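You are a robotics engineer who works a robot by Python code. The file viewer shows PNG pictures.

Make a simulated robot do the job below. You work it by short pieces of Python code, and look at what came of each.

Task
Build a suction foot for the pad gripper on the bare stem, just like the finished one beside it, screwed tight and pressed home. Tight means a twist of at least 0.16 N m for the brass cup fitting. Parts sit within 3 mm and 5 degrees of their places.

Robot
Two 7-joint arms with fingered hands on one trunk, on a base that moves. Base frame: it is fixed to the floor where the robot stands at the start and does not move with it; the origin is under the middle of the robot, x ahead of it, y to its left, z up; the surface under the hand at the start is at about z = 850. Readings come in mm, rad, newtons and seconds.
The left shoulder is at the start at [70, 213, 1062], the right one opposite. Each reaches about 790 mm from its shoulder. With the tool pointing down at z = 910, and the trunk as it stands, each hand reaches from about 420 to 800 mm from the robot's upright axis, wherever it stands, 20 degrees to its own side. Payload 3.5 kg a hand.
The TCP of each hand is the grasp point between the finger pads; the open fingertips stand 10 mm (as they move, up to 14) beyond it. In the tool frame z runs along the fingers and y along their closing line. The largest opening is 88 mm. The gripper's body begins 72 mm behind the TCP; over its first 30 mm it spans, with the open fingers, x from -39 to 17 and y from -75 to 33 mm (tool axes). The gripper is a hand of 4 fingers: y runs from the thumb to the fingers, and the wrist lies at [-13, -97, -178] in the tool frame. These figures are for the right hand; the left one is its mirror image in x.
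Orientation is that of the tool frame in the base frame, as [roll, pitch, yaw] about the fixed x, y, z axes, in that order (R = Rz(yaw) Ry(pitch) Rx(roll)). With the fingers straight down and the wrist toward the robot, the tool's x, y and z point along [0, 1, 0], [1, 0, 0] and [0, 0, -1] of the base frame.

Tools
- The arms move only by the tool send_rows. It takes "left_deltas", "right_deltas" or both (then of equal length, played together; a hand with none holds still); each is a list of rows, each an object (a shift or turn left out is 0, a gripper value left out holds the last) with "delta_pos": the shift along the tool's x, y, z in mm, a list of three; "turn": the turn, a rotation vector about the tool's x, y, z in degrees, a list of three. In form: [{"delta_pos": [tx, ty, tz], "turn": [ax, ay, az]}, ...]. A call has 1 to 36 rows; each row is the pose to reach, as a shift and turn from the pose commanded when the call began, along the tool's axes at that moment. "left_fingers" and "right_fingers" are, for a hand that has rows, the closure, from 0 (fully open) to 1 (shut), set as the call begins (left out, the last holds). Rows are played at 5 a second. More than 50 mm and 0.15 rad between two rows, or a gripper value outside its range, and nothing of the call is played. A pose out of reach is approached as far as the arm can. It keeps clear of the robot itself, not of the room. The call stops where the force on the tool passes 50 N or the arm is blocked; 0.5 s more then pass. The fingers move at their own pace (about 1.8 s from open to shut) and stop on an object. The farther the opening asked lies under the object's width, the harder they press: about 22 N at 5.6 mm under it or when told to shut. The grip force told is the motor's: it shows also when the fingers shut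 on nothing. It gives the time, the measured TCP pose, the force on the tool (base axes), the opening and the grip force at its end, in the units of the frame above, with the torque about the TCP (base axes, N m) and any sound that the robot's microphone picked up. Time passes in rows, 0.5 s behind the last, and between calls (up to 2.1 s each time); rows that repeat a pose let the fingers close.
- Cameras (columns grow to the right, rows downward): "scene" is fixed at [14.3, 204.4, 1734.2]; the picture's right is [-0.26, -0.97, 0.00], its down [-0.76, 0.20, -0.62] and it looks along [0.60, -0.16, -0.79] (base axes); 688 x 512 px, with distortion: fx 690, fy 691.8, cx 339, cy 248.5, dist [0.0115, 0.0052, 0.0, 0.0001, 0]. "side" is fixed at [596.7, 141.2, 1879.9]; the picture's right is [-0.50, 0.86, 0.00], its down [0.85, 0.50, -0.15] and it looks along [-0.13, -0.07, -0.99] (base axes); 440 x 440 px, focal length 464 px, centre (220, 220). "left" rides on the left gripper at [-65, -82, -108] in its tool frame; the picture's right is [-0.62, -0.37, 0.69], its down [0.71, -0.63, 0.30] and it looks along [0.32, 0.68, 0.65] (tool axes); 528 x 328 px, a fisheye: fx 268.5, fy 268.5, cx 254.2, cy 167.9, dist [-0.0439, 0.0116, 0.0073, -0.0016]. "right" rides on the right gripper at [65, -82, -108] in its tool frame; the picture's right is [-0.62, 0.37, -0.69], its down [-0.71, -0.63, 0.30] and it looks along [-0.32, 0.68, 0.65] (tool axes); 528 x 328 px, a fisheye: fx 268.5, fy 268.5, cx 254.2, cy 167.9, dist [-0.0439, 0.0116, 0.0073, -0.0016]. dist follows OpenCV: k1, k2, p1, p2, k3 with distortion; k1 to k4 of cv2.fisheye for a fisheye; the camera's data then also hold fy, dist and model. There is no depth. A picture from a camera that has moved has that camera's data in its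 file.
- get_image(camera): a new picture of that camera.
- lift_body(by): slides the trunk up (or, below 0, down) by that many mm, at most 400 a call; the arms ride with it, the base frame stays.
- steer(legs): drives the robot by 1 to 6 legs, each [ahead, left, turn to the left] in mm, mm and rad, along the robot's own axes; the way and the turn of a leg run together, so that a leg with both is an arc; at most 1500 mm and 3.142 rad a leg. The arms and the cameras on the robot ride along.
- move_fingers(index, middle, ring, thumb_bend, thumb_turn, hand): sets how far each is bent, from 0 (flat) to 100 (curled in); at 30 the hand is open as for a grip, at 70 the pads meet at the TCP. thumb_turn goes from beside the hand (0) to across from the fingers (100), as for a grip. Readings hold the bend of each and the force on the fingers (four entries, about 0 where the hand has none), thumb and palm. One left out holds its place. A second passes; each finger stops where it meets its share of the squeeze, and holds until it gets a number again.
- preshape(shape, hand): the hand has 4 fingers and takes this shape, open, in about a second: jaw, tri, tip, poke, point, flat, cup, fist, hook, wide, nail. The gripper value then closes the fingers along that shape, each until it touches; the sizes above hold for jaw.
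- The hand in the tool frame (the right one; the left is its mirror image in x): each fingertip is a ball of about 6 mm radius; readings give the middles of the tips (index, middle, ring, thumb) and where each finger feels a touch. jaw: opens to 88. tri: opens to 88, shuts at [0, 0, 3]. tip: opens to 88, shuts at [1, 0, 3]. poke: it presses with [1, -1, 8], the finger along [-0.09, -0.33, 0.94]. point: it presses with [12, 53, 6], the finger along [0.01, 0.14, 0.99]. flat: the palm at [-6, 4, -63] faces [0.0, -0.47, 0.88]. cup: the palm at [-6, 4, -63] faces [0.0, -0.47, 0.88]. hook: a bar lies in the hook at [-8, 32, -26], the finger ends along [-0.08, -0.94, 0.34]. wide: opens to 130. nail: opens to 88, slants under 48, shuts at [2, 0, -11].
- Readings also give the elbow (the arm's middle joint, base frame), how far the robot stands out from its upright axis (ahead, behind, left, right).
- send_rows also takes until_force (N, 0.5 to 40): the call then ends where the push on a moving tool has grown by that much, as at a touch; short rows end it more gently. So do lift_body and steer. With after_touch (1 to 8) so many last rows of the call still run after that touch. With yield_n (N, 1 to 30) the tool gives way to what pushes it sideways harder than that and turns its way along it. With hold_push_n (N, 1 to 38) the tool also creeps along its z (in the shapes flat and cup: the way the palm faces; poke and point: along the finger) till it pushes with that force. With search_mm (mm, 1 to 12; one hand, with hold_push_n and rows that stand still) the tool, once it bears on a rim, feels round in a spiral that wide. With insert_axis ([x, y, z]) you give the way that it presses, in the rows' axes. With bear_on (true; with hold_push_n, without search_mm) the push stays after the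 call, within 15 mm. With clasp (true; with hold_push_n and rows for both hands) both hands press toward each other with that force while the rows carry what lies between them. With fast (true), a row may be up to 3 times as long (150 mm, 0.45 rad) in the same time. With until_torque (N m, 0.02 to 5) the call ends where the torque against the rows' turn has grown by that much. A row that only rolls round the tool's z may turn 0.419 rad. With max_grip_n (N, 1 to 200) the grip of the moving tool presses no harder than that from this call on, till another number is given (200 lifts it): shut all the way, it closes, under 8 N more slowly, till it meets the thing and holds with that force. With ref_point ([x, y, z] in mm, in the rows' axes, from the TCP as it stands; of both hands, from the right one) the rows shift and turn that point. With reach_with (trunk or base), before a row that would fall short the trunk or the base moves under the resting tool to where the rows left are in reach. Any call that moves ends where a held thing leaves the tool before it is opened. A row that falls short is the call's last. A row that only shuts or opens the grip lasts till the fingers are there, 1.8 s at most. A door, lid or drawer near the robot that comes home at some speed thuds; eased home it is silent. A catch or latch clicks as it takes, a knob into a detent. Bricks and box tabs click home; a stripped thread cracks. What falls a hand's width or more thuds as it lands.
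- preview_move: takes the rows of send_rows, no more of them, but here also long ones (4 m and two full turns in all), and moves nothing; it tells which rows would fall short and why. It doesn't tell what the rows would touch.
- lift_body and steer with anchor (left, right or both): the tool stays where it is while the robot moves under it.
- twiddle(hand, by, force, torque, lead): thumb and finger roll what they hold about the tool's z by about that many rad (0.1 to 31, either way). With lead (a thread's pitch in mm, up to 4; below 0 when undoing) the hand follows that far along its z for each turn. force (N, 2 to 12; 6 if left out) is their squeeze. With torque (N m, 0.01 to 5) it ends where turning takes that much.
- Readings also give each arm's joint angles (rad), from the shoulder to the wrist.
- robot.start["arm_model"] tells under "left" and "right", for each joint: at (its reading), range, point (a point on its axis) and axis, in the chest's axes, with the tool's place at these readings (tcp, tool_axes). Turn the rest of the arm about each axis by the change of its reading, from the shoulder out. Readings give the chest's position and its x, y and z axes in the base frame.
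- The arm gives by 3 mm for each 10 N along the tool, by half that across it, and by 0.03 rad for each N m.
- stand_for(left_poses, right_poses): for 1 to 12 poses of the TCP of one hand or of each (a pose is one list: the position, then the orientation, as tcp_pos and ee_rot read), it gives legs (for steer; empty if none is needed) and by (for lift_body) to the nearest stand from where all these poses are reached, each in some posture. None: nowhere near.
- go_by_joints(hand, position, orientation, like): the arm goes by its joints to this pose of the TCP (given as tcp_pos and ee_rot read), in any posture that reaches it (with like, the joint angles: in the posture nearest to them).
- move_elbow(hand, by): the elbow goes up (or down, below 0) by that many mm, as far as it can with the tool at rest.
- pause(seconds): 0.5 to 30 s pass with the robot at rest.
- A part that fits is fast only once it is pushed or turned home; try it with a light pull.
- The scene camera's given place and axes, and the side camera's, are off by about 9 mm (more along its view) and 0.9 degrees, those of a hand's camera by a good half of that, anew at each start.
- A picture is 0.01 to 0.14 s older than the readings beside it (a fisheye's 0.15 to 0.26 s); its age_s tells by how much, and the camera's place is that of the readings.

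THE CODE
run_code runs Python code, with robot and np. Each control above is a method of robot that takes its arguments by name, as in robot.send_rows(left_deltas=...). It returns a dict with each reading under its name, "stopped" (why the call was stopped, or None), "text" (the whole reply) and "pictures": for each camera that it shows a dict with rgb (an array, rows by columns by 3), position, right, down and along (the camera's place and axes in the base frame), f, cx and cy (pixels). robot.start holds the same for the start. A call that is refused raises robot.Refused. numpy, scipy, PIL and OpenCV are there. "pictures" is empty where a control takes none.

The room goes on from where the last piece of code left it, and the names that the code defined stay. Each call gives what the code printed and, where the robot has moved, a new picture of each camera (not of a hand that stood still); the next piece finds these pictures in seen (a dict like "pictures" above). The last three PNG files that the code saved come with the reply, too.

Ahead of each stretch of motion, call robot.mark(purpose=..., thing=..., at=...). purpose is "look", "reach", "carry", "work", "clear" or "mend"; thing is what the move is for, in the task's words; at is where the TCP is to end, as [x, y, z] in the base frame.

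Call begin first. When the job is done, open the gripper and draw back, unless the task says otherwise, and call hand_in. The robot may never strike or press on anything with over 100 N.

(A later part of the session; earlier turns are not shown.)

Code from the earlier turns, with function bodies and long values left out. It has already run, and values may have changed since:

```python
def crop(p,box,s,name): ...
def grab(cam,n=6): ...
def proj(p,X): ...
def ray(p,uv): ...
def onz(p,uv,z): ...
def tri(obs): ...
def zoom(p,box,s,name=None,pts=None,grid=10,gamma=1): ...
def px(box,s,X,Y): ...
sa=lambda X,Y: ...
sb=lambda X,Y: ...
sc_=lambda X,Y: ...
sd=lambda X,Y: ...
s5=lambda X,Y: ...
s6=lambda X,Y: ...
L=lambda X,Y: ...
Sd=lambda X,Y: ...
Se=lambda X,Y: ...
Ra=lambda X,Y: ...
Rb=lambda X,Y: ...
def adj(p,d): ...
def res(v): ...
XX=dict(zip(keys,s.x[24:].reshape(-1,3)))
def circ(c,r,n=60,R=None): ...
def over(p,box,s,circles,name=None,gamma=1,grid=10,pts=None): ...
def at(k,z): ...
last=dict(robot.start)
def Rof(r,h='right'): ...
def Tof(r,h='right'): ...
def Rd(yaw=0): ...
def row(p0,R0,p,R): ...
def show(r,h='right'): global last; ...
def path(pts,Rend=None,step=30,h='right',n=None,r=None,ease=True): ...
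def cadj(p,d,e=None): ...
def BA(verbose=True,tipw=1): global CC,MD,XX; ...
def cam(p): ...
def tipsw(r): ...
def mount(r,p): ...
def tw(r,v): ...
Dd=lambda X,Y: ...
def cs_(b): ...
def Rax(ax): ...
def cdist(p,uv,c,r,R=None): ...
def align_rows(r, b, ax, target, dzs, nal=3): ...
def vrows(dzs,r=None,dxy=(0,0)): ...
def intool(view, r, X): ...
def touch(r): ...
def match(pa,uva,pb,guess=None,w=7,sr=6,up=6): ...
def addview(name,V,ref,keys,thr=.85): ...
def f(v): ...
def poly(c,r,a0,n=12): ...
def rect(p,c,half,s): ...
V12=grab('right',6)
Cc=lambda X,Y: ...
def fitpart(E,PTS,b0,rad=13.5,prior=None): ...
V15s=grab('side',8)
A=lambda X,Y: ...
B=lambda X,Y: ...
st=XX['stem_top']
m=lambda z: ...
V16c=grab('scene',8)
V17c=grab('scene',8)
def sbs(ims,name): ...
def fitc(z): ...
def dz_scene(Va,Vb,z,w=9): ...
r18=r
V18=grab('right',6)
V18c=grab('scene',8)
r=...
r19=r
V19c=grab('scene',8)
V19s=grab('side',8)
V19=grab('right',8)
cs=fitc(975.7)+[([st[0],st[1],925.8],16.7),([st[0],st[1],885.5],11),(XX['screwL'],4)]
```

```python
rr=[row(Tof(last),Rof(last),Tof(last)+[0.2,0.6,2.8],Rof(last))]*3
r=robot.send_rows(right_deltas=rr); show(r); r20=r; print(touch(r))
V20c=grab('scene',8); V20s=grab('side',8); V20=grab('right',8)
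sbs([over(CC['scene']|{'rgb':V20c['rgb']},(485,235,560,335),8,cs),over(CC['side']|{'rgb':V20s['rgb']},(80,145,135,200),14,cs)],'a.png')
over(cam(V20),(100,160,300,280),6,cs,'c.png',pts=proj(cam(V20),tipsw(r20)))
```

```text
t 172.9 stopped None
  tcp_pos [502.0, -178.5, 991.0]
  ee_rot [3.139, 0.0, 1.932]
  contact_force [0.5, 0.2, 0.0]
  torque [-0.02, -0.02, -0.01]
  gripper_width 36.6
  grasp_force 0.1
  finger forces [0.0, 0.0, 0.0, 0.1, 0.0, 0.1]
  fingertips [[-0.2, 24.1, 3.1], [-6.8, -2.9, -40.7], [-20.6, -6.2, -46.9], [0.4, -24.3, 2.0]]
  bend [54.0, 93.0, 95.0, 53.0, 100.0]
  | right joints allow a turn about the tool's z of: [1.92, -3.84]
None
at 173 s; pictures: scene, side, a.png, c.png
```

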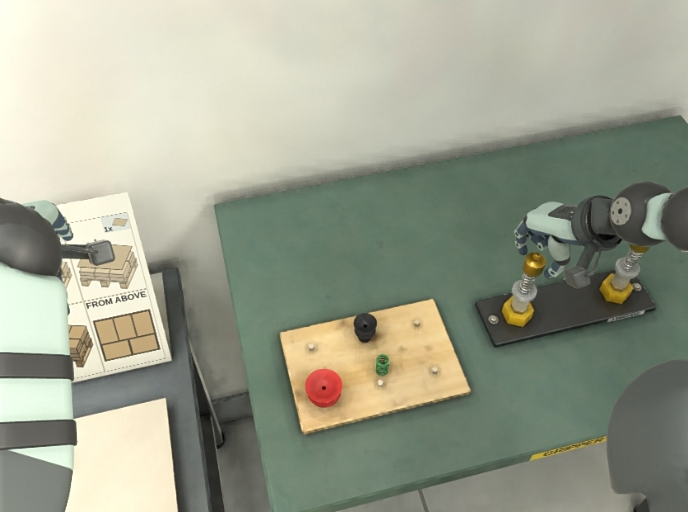

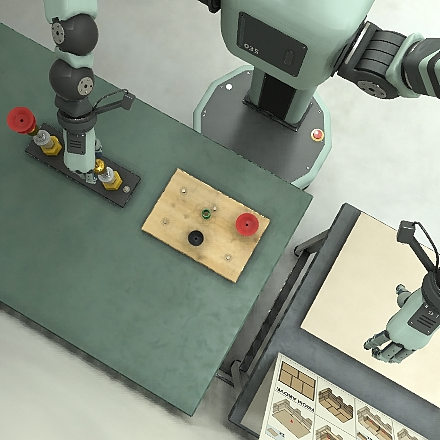

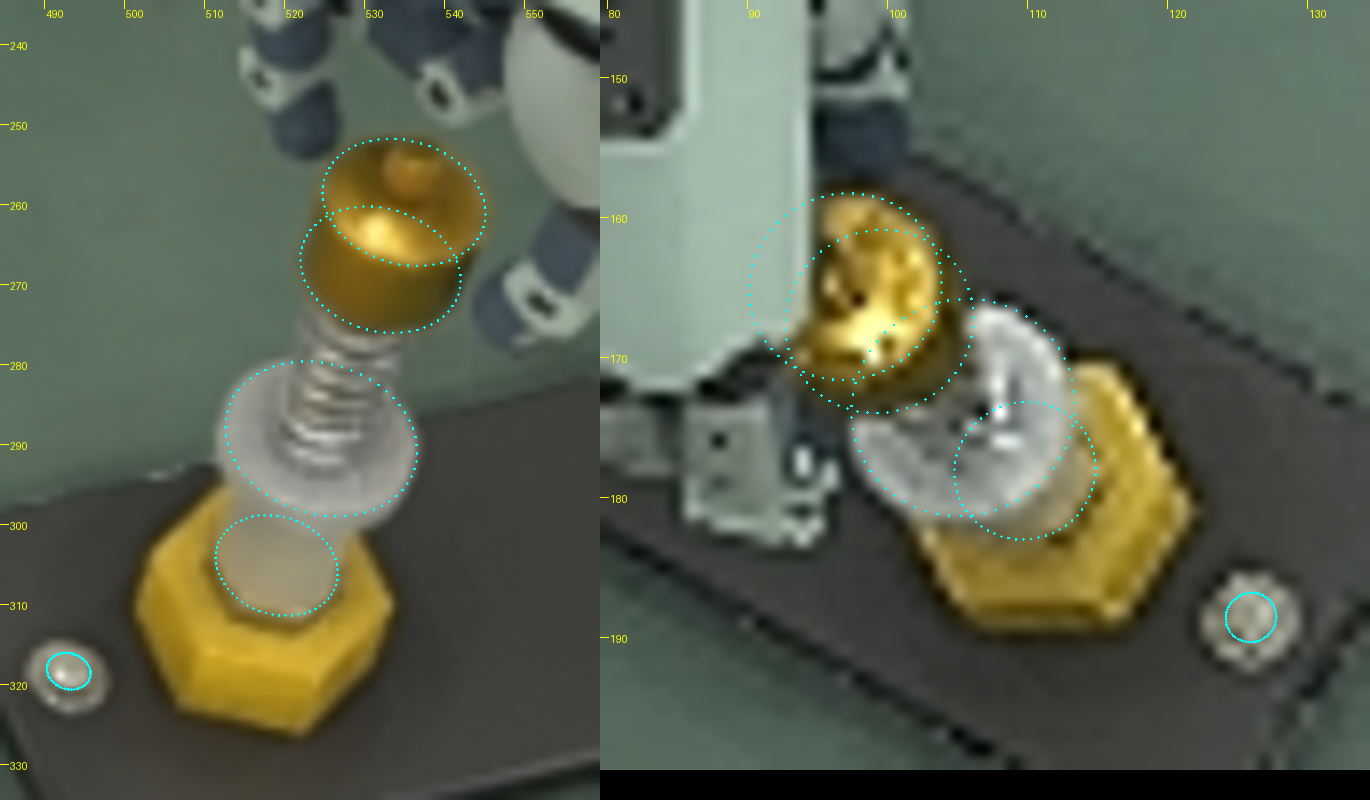

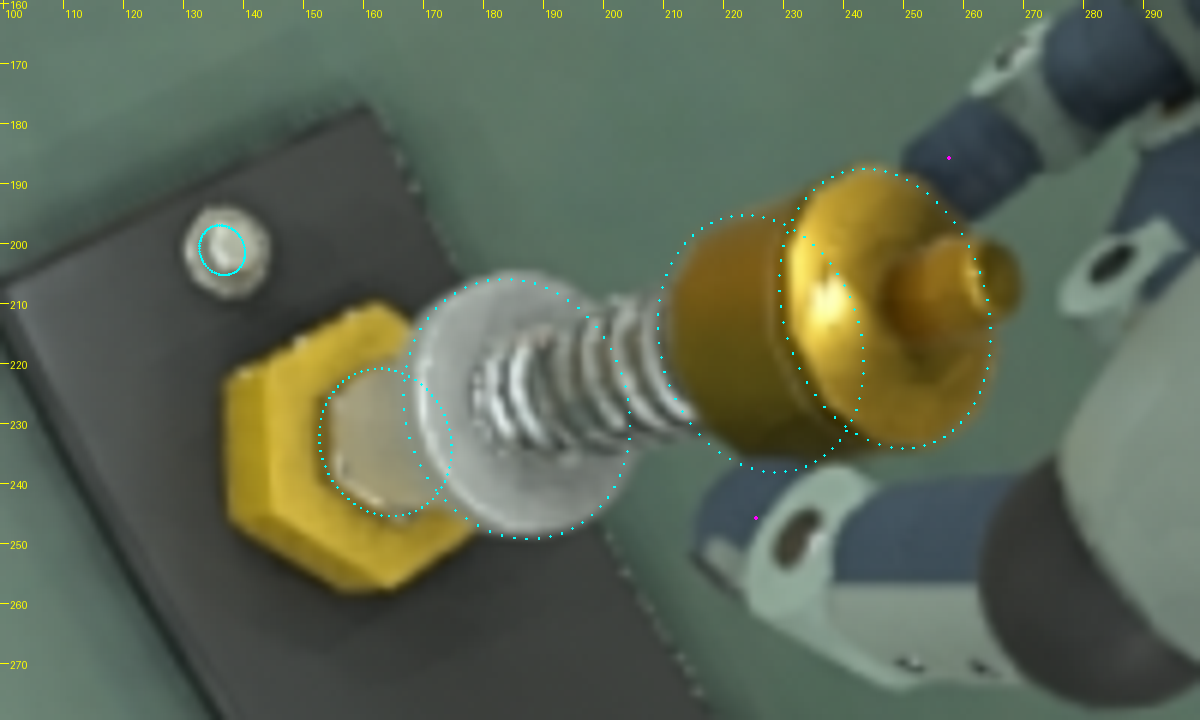

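```python
r=robot.send_rows(right_deltas=[{'delta_pos':[1.5,1.0,0]}]*8,right_fingers=1.0,max_grip_n=22); show(r); r21=r; print(touch(r))
V21=grab('right',6); V21c=grab('scene',6)
over(cam(V21),(150,160,300,270),7,cs,'a.png',pts=proj(cam(V21),tipsw(r21)))
over(CC['scene']|{'rgb':V21c['rgb']},(485,235,560,335),8,cs,'b.png')
```

```text
t 175.1 stopped None
  tcp_pos [501.8, -176.9, 992.6]
  ee_rot [3.139, 0.0, 1.932]
  contact_force [-1.2, -0.1, 0.8]
  torque [-0.04, 0.0, -0.05]
  gripper_width 22.4
  grasp_force 21.9
  finger forces [18.6, 0.0, 0.0, 0.0, 19.4, 0.0]
  fingertips [[-0.5, 15.5, 2.8], [-7.2, -2.8, -47.5], [-20.9, -4.5, -52.4], [0.2, -16.7, 2.1]]
  bend [61.0, 99.0, 100.0, 60.0, 100.0]
  | right joints allow a turn about the tool's z of: [1.92, -3.84]
right_touch: [[0.5, 13.5, 1.9], -, -, [0.0, -14.0, 2.6]]
at 175 s; pictures: scene, right, side, a.png, b.png
```

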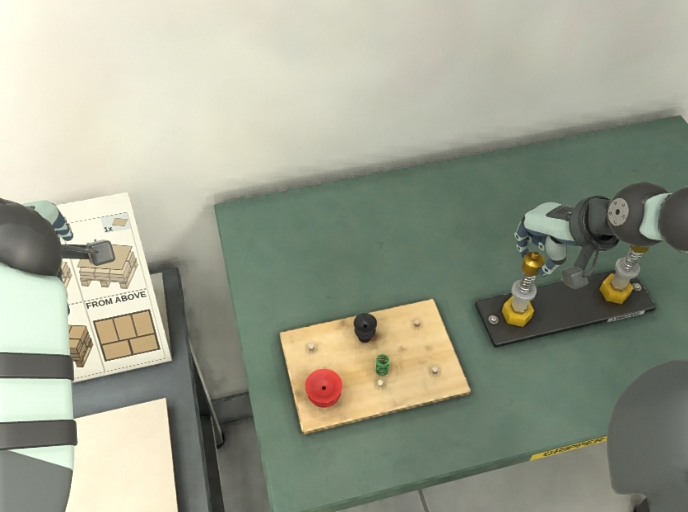

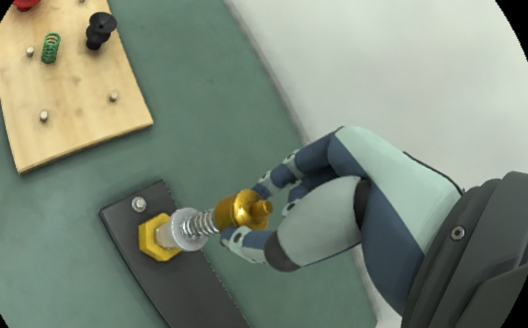

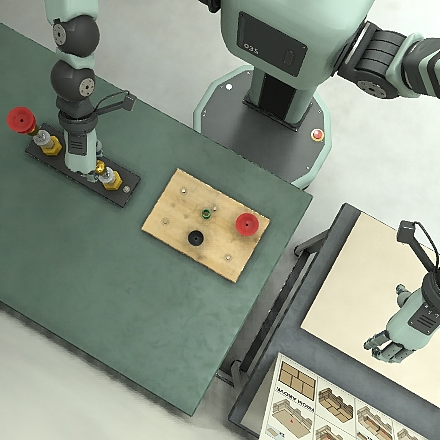

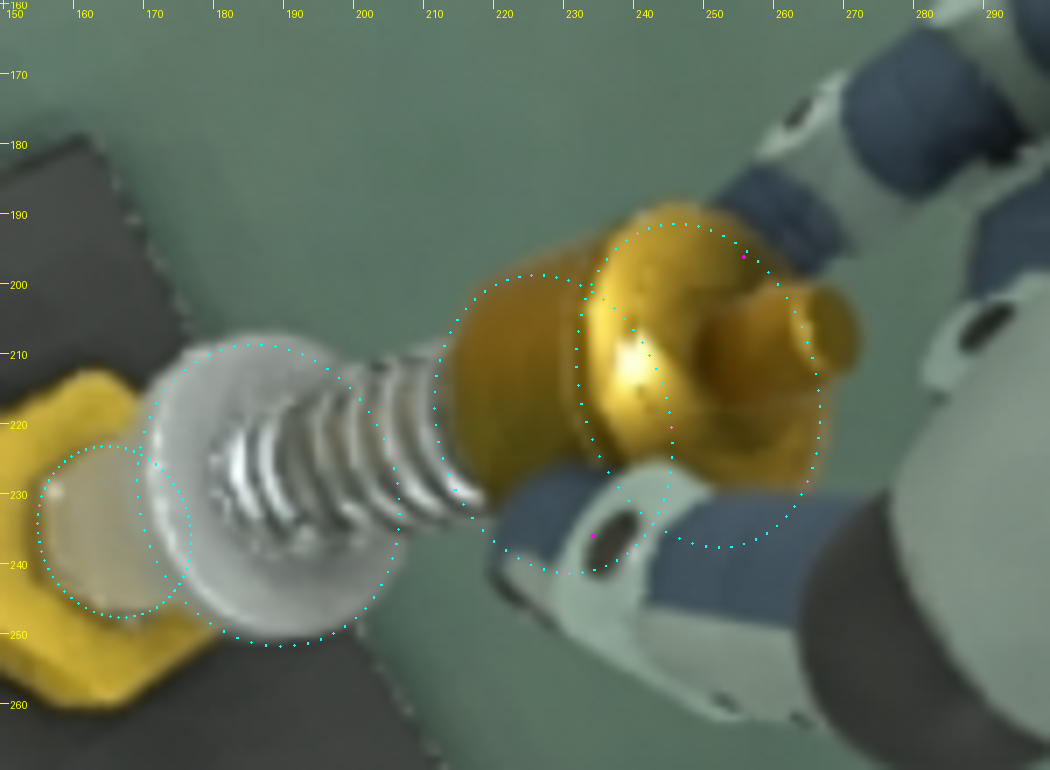

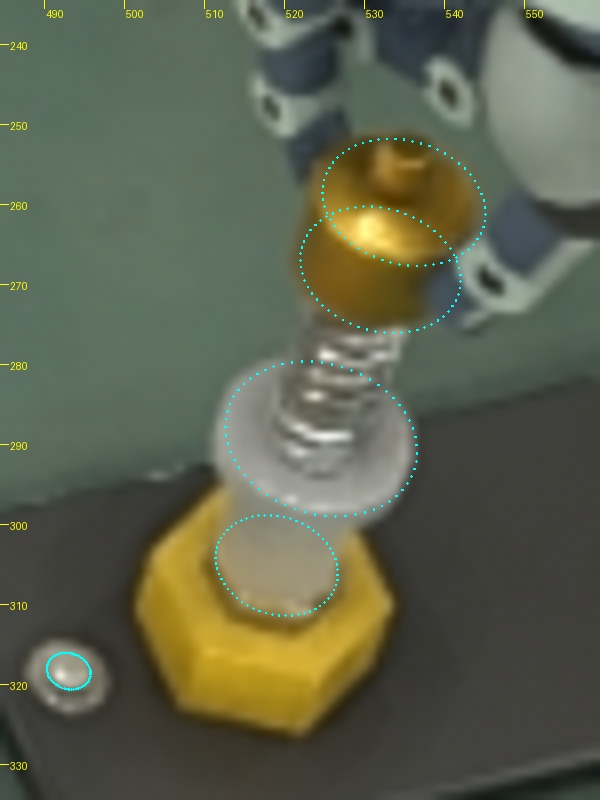

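```python
rr=[{'turn':[0,0,2.5*(i+1)]} for i in range(32)]
r=robot.send_rows(right_deltas=rr,until_torque=0.22,ref_point=[0,-0.5,0]); show(r); r22=r; print(touch(r))
print('turned',np.degrees(r21['right_ee_rot'][2]-r['right_ee_rot'][2]))
V22=grab('right',6); V22c=grab('scene',6)
over(cam(V22),(150,160,300,270),7,cs,'a.png',pts=proj(cam(V22),tipsw(r22)))
over(CC['scene']|{'rgb':V22c['rgb']},(485,235,560,335),8,cs,'b.png')
```

```text
t 178.8 stopped stopped in row 13 (right hand): the torque grew by the amount asked; the commanded pose is now the measured one
  tcp_pos [502.1, -176.8, 992.8]
  ee_rot [3.142, 0.002, 1.444]
  contact_force [0.4, -2.5, -0.2]
  torque [-0.01, -0.02, 0.21]
  gripper_width 20.1
  grasp_force 22.0
  finger forces [20.5, 0.0, 0.0, 0.1, 21.0, 0.0]
  fingertips [[2.4, 15.6, 2.6], [-6.6, -1.6, -49.2], [-20.5, -3.3, -54.4], [-2.6, -16.8, 1.6]]
  bend [62.0, 100.0, 100.0, 60.0, 100.0]
  | right joints allow a turn about the tool's z of: [1.396, -4.363]
  | stopped in row 13 (right hand): the torque grew by the amount asked; the commanded pose is now the measured one
right_touch: [[2.0, 11.4, 2.6], -, -, [-1.8, -12.2, 1.1]]
turned 27.960340402384173
at 179 s; pictures: scene, right, side, a.png, b.png
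```

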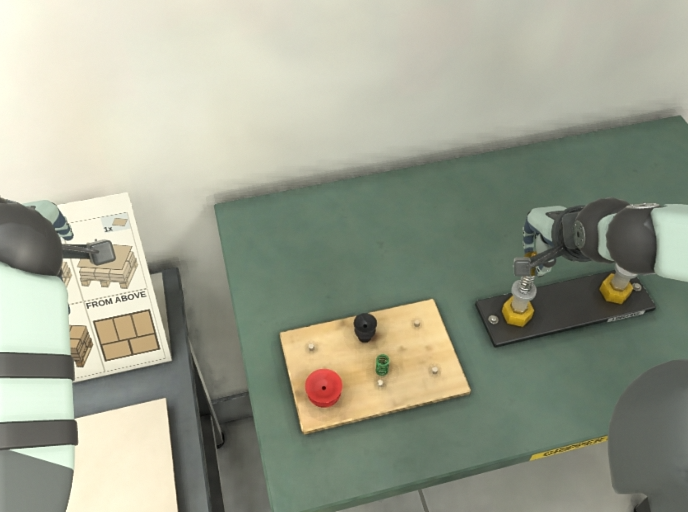

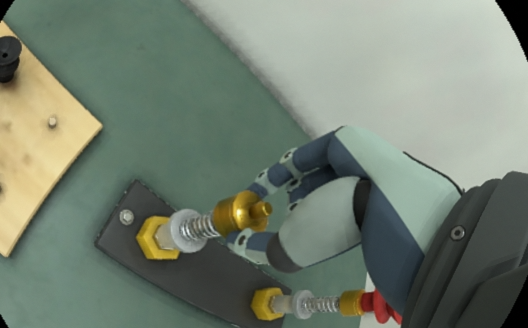

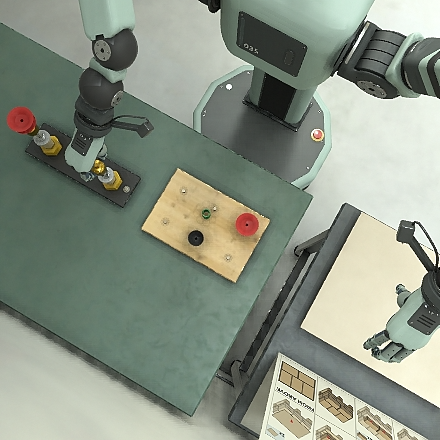

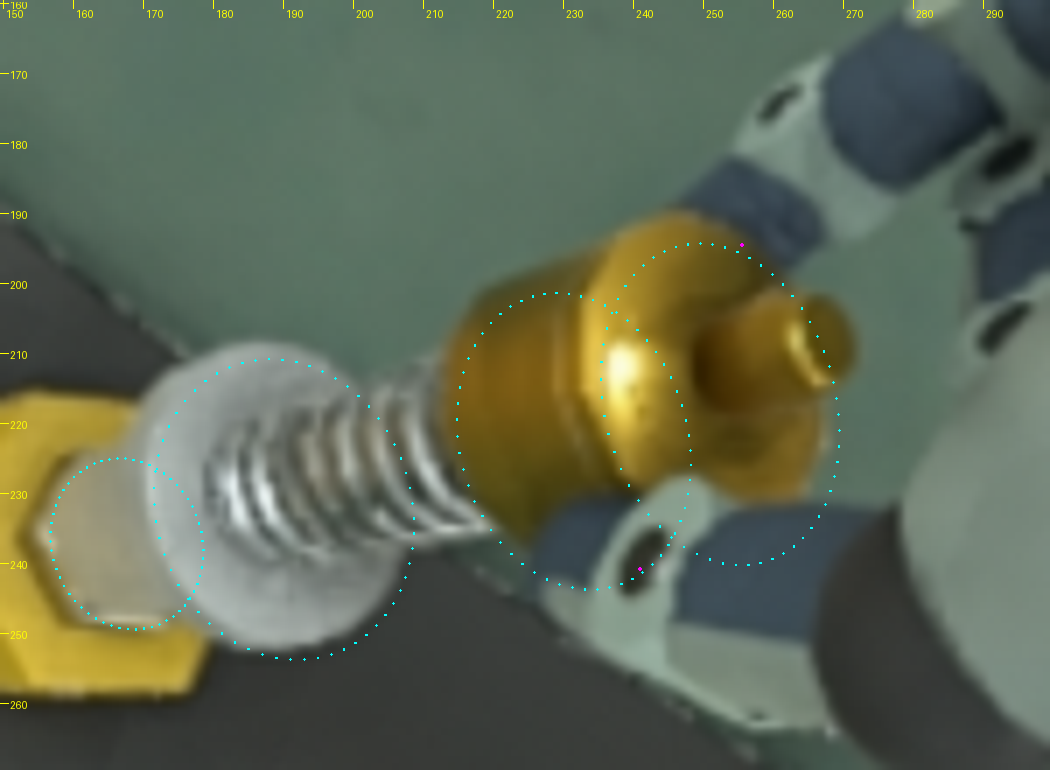

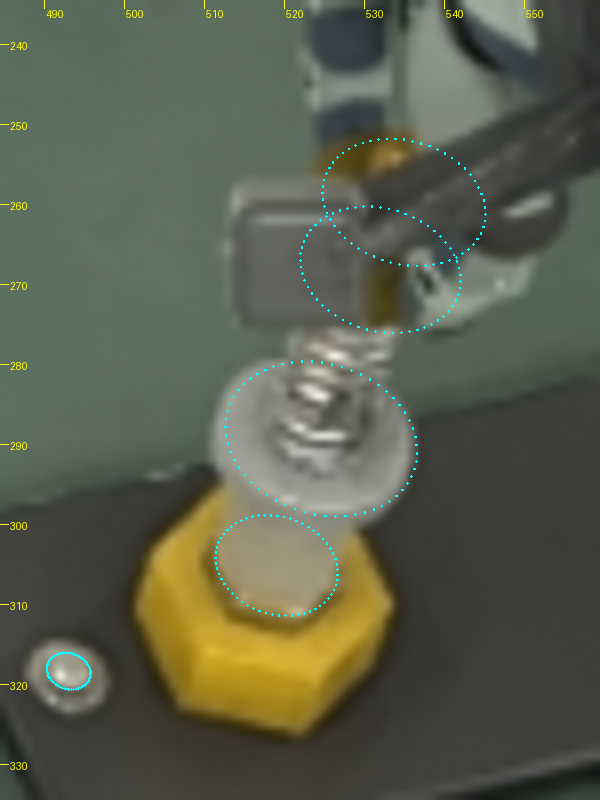

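```python
tq=[r22['right_torque'][2]]
for i in range(3):
    r=robot.pause(seconds=0.5); tq.append(r['right_torque'][2]); print(r['right_torque'],r.get('right_mean force'),r['right_fingertips'][0],r['right_fingertips'][3],[k for k in r if 'mean' in k])
last=r
print(tq,np.mean(tq))
V23=grab('right',8); zoom(V23,(240,270,420,328),9,'a.png')
```

```text
[0.02, -0.07, 0.23] [-1.24, -3.15, 0.04] [3.4, 14.5, 3.3] [-2.0, -15.6, 2.0] ['left_mean force', 'right_mean force']
[-0.03, -0.08, 0.17] [-1.46, -3.97, 0.12] [8.8, 14.6, 3.6] [4.1, -15.2, 2.3] ['left_mean force', 'right_mean force']
[0.03, 0.01, 0.3] [-0.46, -3.12, 0.39] [2.4, 14.9, 2.3] [3.4, -16.6, 2.3] ['left_mean force', 'right_mean force']
[0.21, 0.23, 0.17, 0.3] 0.22749999999999998
at 180 s; pictures: scene, side, a.png
```

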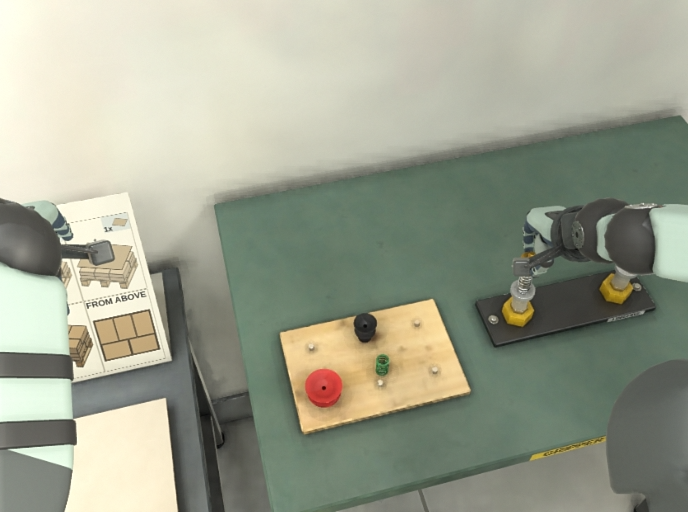

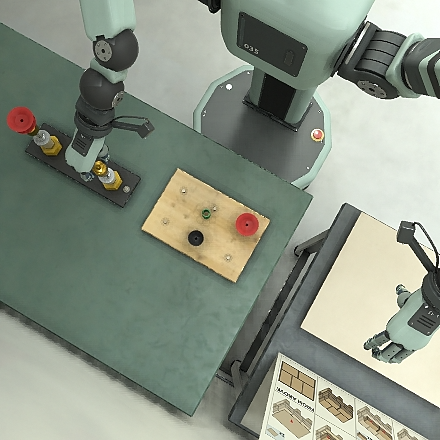

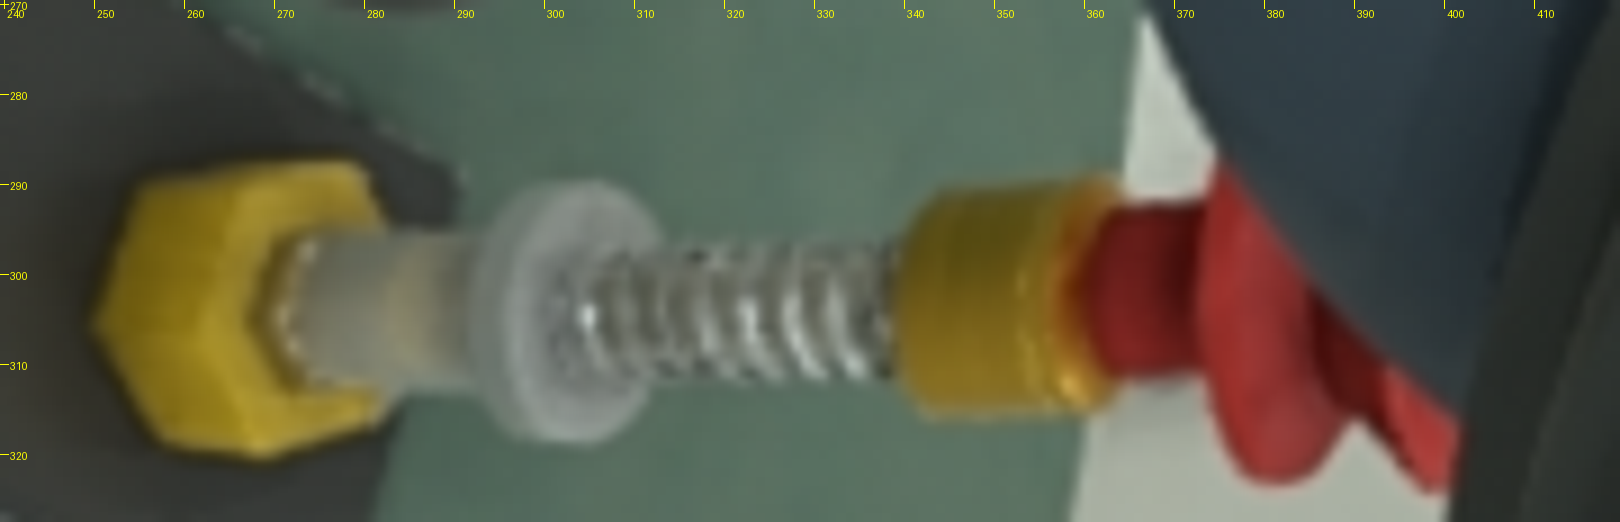

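```python
robot.mark(purpose='clear',thing='brass cup fitting',at=[502,-177,1035])
r=robot.send_rows(right_deltas=[{}],right_fingers=0.4); show(r); print(touch(r))
p=Tof(r); rh=XX['red_hole']
rr=path([[p[0],p[1],1075],[rh[0],rh[1],1010],[rh[0],rh[1],935]],Rd(28),step=34)
print([np.round(Tof(last)+Rof(last)@np.array(q['delta_pos'])).tolist() for q in rr])
print(robot.preview_move(right_deltas=rr)['text'])
V24=grab('right',6); over(cam(V24),(100,160,300,280),6,cs,'a.png')
```

```text
t 182.1 stopped None
  tcp_pos [500.9, -175.8, 990.7]
  ee_rot [3.141, 0.001, 1.435]
  contact_force [-1.1, -0.4, -0.3]
  torque [0.0, -0.02, 0.01]
  gripper_width 52.5
  grasp_force 0.1
  finger forces [0.0, 0.1, 0.1, 0.0, 0.0, 0.0]
  fingertips [[0.2, 31.9, 2.3], [-7.5, -3.7, -40.3], [-20.9, -6.6, -47.2], [0.2, -33.3, 2.0]]
  bend [46.0, 93.0, 95.0, 47.0, 99.0]
  | right joints allow a turn about the tool's z of: [1.396, -4.363]
None
[[501.0, -176.0, 1001.0], [501.0, -176.0, 1017.0], [500.0, -173.0, 1037.0], [497.0, -155.0, 1053.0], [492.0, -129.0, 1057.0], [486.0, -99.0, 1055.0], [480.0, -68.0, 1051.0], [474.0, -36.0, 1045.0], [468.0, -3.0, 1038.0], [462.0, 28.0, 1031.0], [456.0, 59.0, 1022.0], [451.0, 87.0, 1012.0], [446.0, 111.0, 999.0], [443.0, 127.0, 981.0], [443.0, 131.0, 961.0], [443.0, 132.0, 945.0], [443.0, 132.0, 935.0]]
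every row is in reach
right fingertips at the last pose, as now bent (base frame): [[471.0, 147.0, 933.0], [444.0, 125.0, 976.0], [448.0, 111.0, 983.0], [413.0, 117.0, 934.0]]
at 182 s; pictures: scene, right, side, a.png
```

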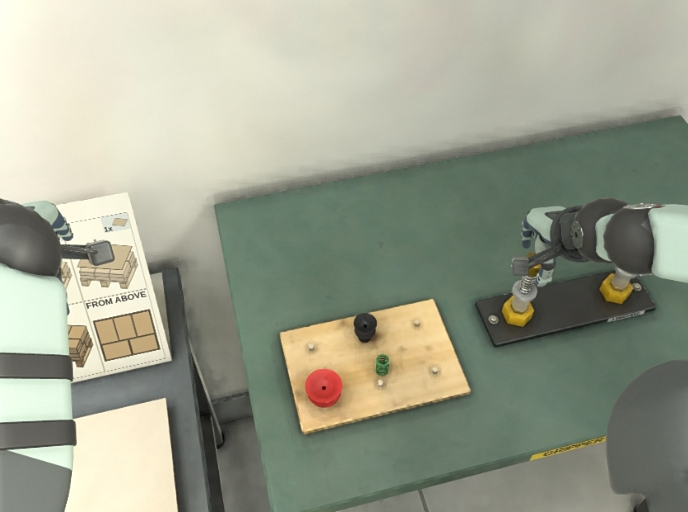

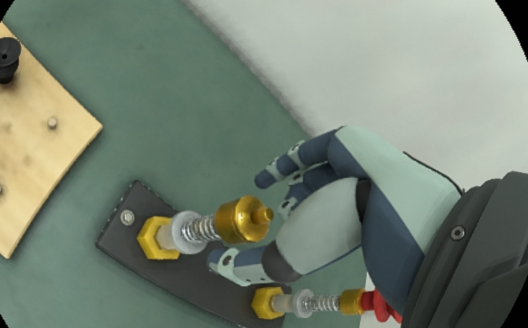

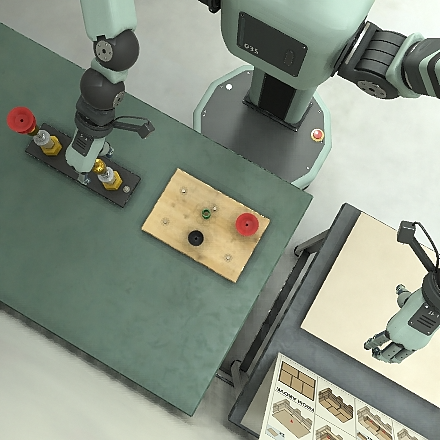

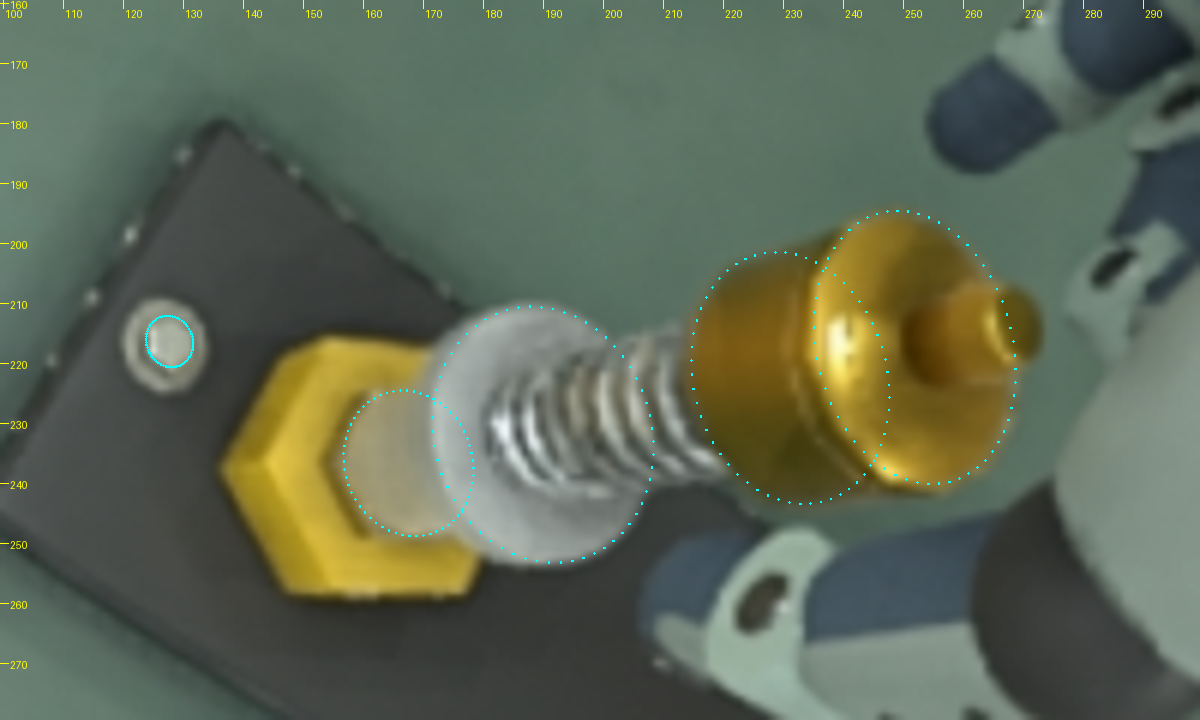

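```python
robot.mark(purpose='reach',thing='red suction cup',at=[float(rh[0]),float(rh[1]),884])
r=robot.send_rows(right_deltas=rr,right_fingers=0.05); show(r)
r=robot.preshape(shape='tri',hand='right'); show(r); r25=r
V25=grab('right',8); V25c=grab('scene',8); V25s=grab('side',8)
zt=858.9
def cupc(b,ax=np.array([0,0,1.]),hs=((0,9.7),(19.5,22.5),(37,25.3),(30,2.7))): return [(np.array(b)+h*ax,r_,60,Rax(ax)) for h,r_ in hs]
cb=np.array([rh[0],rh[1],zt])
i1=over(cam(V25),(130,150,300,300),5,cupc(cb),pts=proj(cam(V25),tipsw(r)))
i2=over(CC['r11'],(45,20,135,110),8,cupc(cb))
sbs([i1,i2],'a.png')
sbs([over(CC['r7'],(0,0,80,60),9,cupc(cb)),over(cam(V12),(95,0,200,55),9,cupc(cb))],'b.png')
```

```text
t 185.9 stopped None
  tcp_pos [441.6, 131.3, 935.4]
  ee_rot [3.14, 0.004, 2.061]
  contact_force [0.3, -0.5, -0.1]
  torque [-0.01, 0.0, 0.0]
  gripper_width 79.9
  grasp_force 0.1
  finger forces [0.0, 0.1, 0.1, 0.1, 0.0, 0.0]
  fingertips [[0.5, 47.1, 2.0], [-7.5, -3.7, -40.3], [-20.9, -6.6, -47.2], [0.1, -48.5, 2.0]]
  bend [32.0, 93.0, 95.0, 36.0, 98.0]
  | right joints allow a turn about the tool's z of: [0.175, -2.269]
t 186.8 stopped None
  tcp_pos [441.3, 131.2, 935.2]
  ee_rot [3.14, 0.004, 2.061]
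  contact_force [0.3, 0.3, -0.2]
  torque [0.02, 0.05, 0.0]
  gripper_width 82.0
  grasp_force 0.1
  finger forces [0.1, 0.1, 0.0, 0.1, 0.1, 0.1]
  fingertips [[7.1, 48.2, 1.7], [-7.6, 46.1, 4.0], [-20.9, -6.6, -47.2], [-0.2, -50.1, 0.7]]
  bend [30.0, 34.0, 95.0, 33.0, 98.0]
at 187 s; pictures: scene, right, side, a.png, b.png
```

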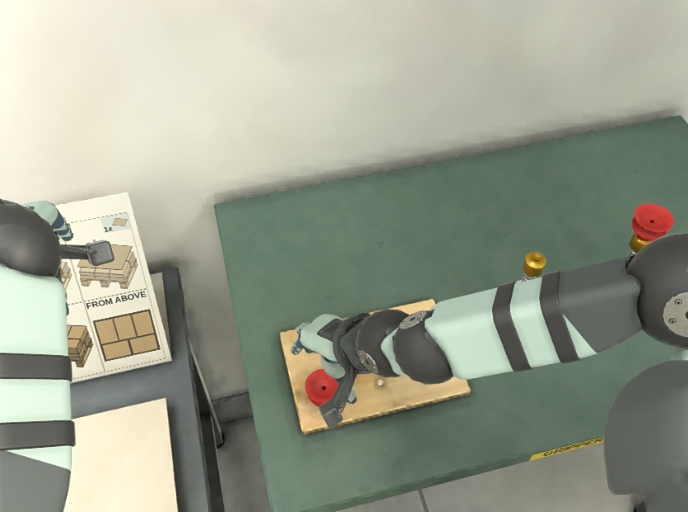

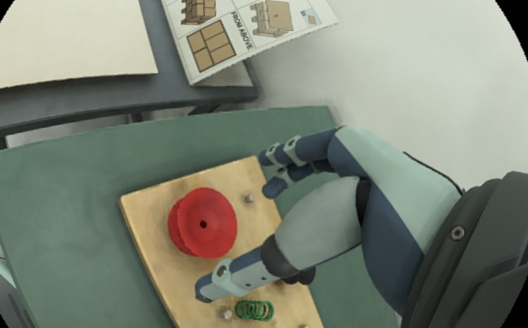

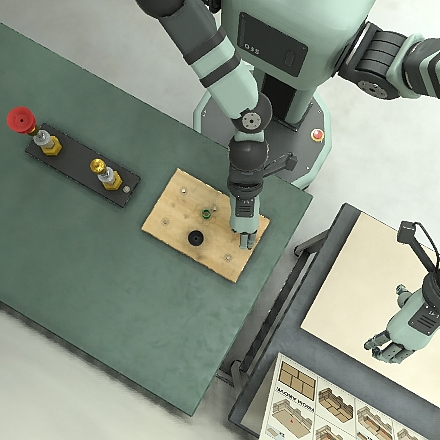

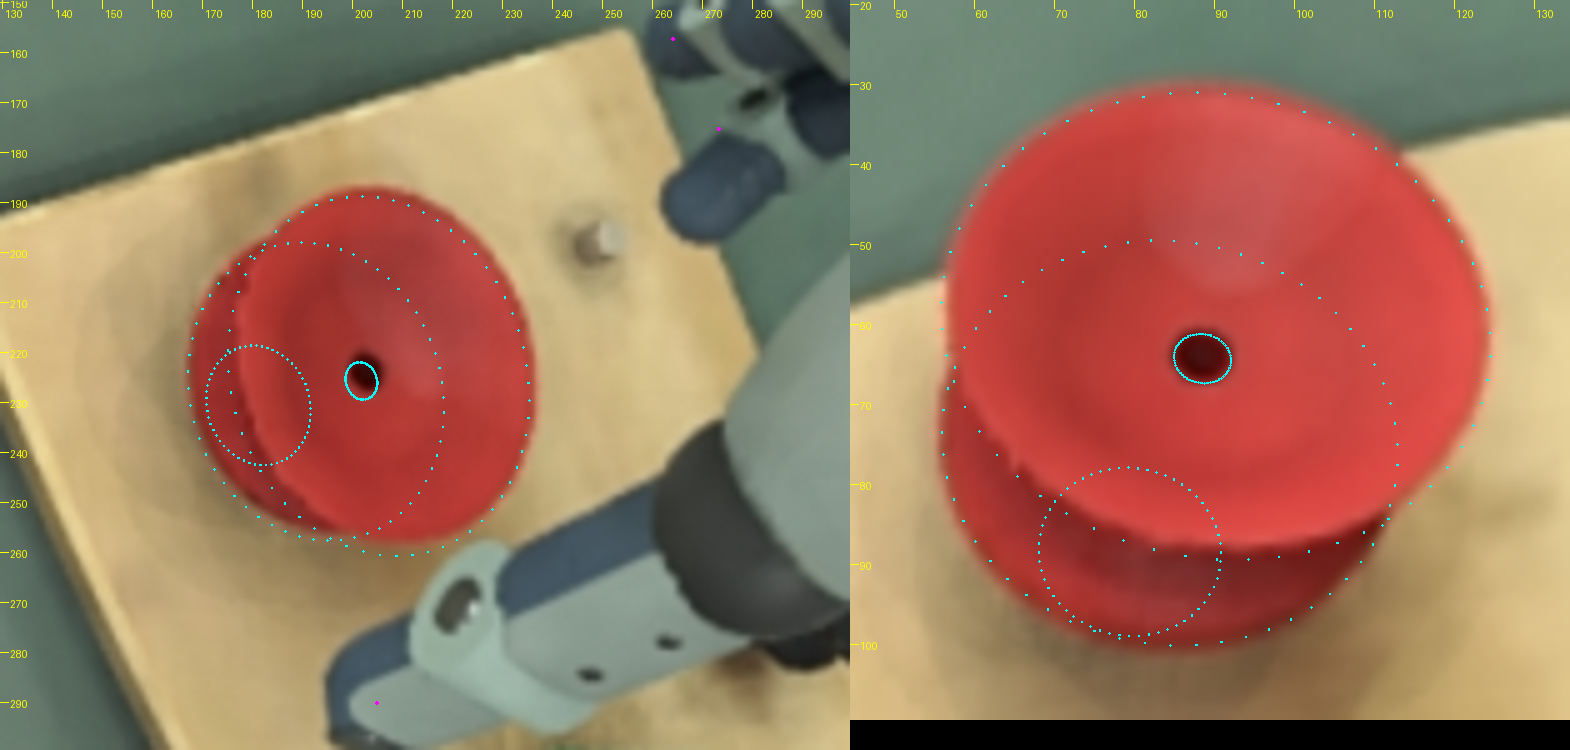

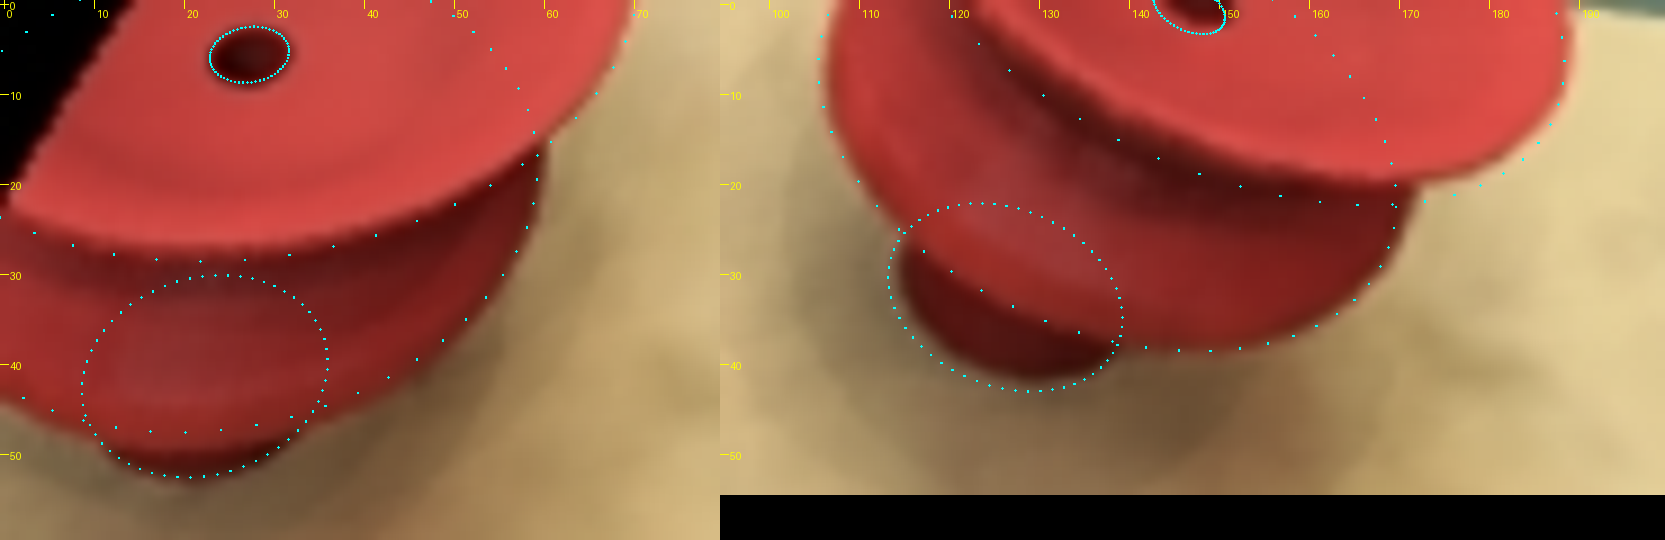

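```python
tg=np.array([rh[0],rh[1],883.5])+Rd(28)@np.array([0.2,1.8,0])
rr=path([tg],Rd(28),step=14); rr.append(rr[-1])
r=robot.send_rows(right_deltas=rr,right_fingers=0.18); show(r); r26=r
V26=grab('right',6)
def cupc(b,ax=np.array([0,0,1.]),hs=((0,9.5),(19,22.6),(38,25),(30,2.7))): return [(np.array(b)+h*ax,r_,60,Rax(ax)) for h,r_ in hs]
over(cam(V26),(170,130,330,300),6,cupc(cb),'a.png',pts=proj(cam(V26),tipsw(r)))
print(Rof(r).T@(cb-Tof(r)))
```

```text
t 188.2 stopped None
  tcp_pos [444.3, 133.7, 884.7]
  ee_rot [3.14, 0.004, 2.061]
  contact_force [0.4, 0.1, 1.0]
  torque [0.03, -0.03, 0.01]
  gripper_width 74.0
  grasp_force 0.0
  finger forces [0.1, 0.1, 0.0, 0.0, 0.0, 0.0]
  fingertips [[7.0, 41.5, 2.9], [-7.6, 42.5, 2.6], [-21.4, -5.7, -46.2], [0.2, -43.2, 2.7]]
  bend [37.0, 37.0, 95.0, 36.0, 98.0]
  | right joints allow a turn about the tool's z of: [0.0, -2.269]
[-0.8361642  -2.5749707  25.79948276]
at 188 s; pictures: scene, right, side, a.png
```

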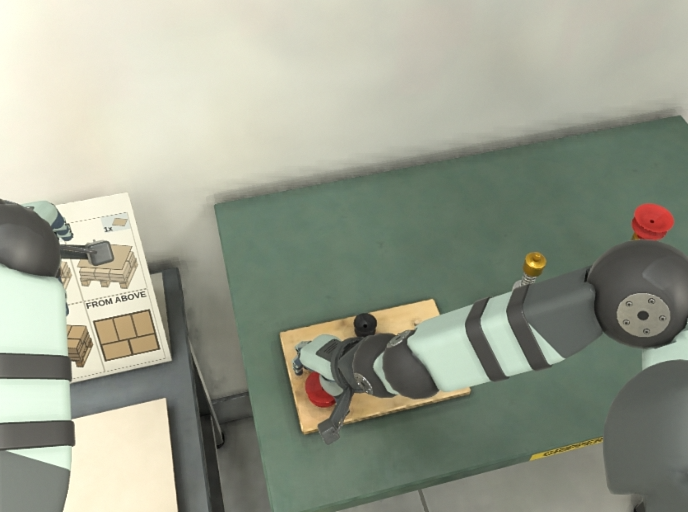

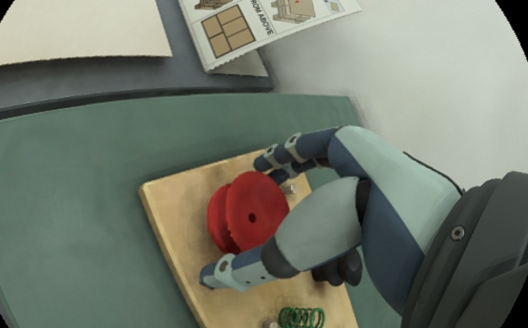

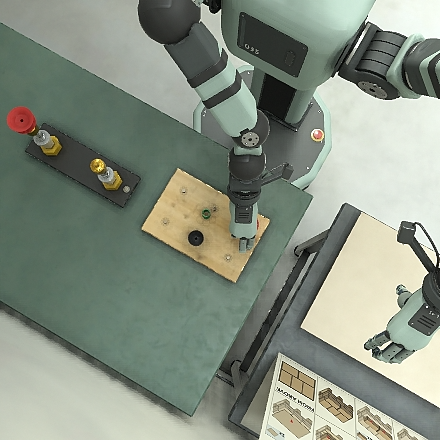

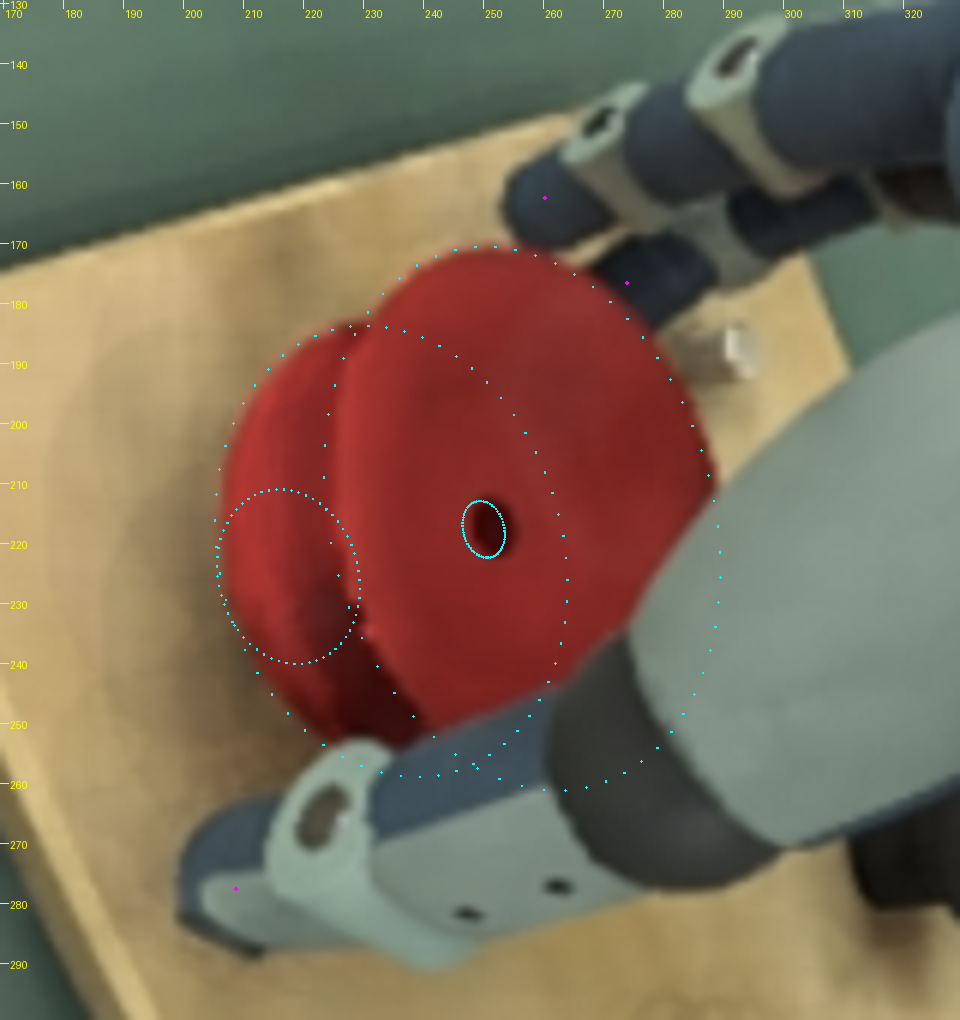

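```python
r=robot.send_rows(right_deltas=[{'delta_pos':[-0.8,-0.5,0.5]}]*8,right_fingers=1.0,max_grip_n=14); show(r); r27=r; print(touch(r))
V27=grab('right',6)
over(cam(V27),(170,130,330,300),6,cupc(cb),'a.png',pts=proj(cam(V27),tipsw(r)))
```

```text
t 190.3 stopped None
  tcp_pos [445.7, 133.5, 881.5]
  ee_rot [3.14, 0.004, 2.061]
  contact_force [-0.3, 0.4, 0.1]
  torque [0.02, 0.0, 0.03]
  gripper_width 38.6
  grasp_force 14.1
  finger forces [2.8, 2.7, 0.0, 0.0, 5.5, 0.0]
  fingertips [[7.3, 20.4, 3.8], [-7.6, 19.1, 3.2], [-21.4, -5.9, -47.6], [0.2, -32.3, 2.7]]
  bend [56.0, 58.0, 96.0, 47.0, 100.0]
  | right joints allow a turn about the tool's z of: [0.0, -2.269]
right_touch: [[7.0, 16.4, 2.5], [-6.7, 14.5, 1.7], -, [-0.3, -27.8, 0.8]]
at 190 s; pictures: scene, right, side, a.png
```

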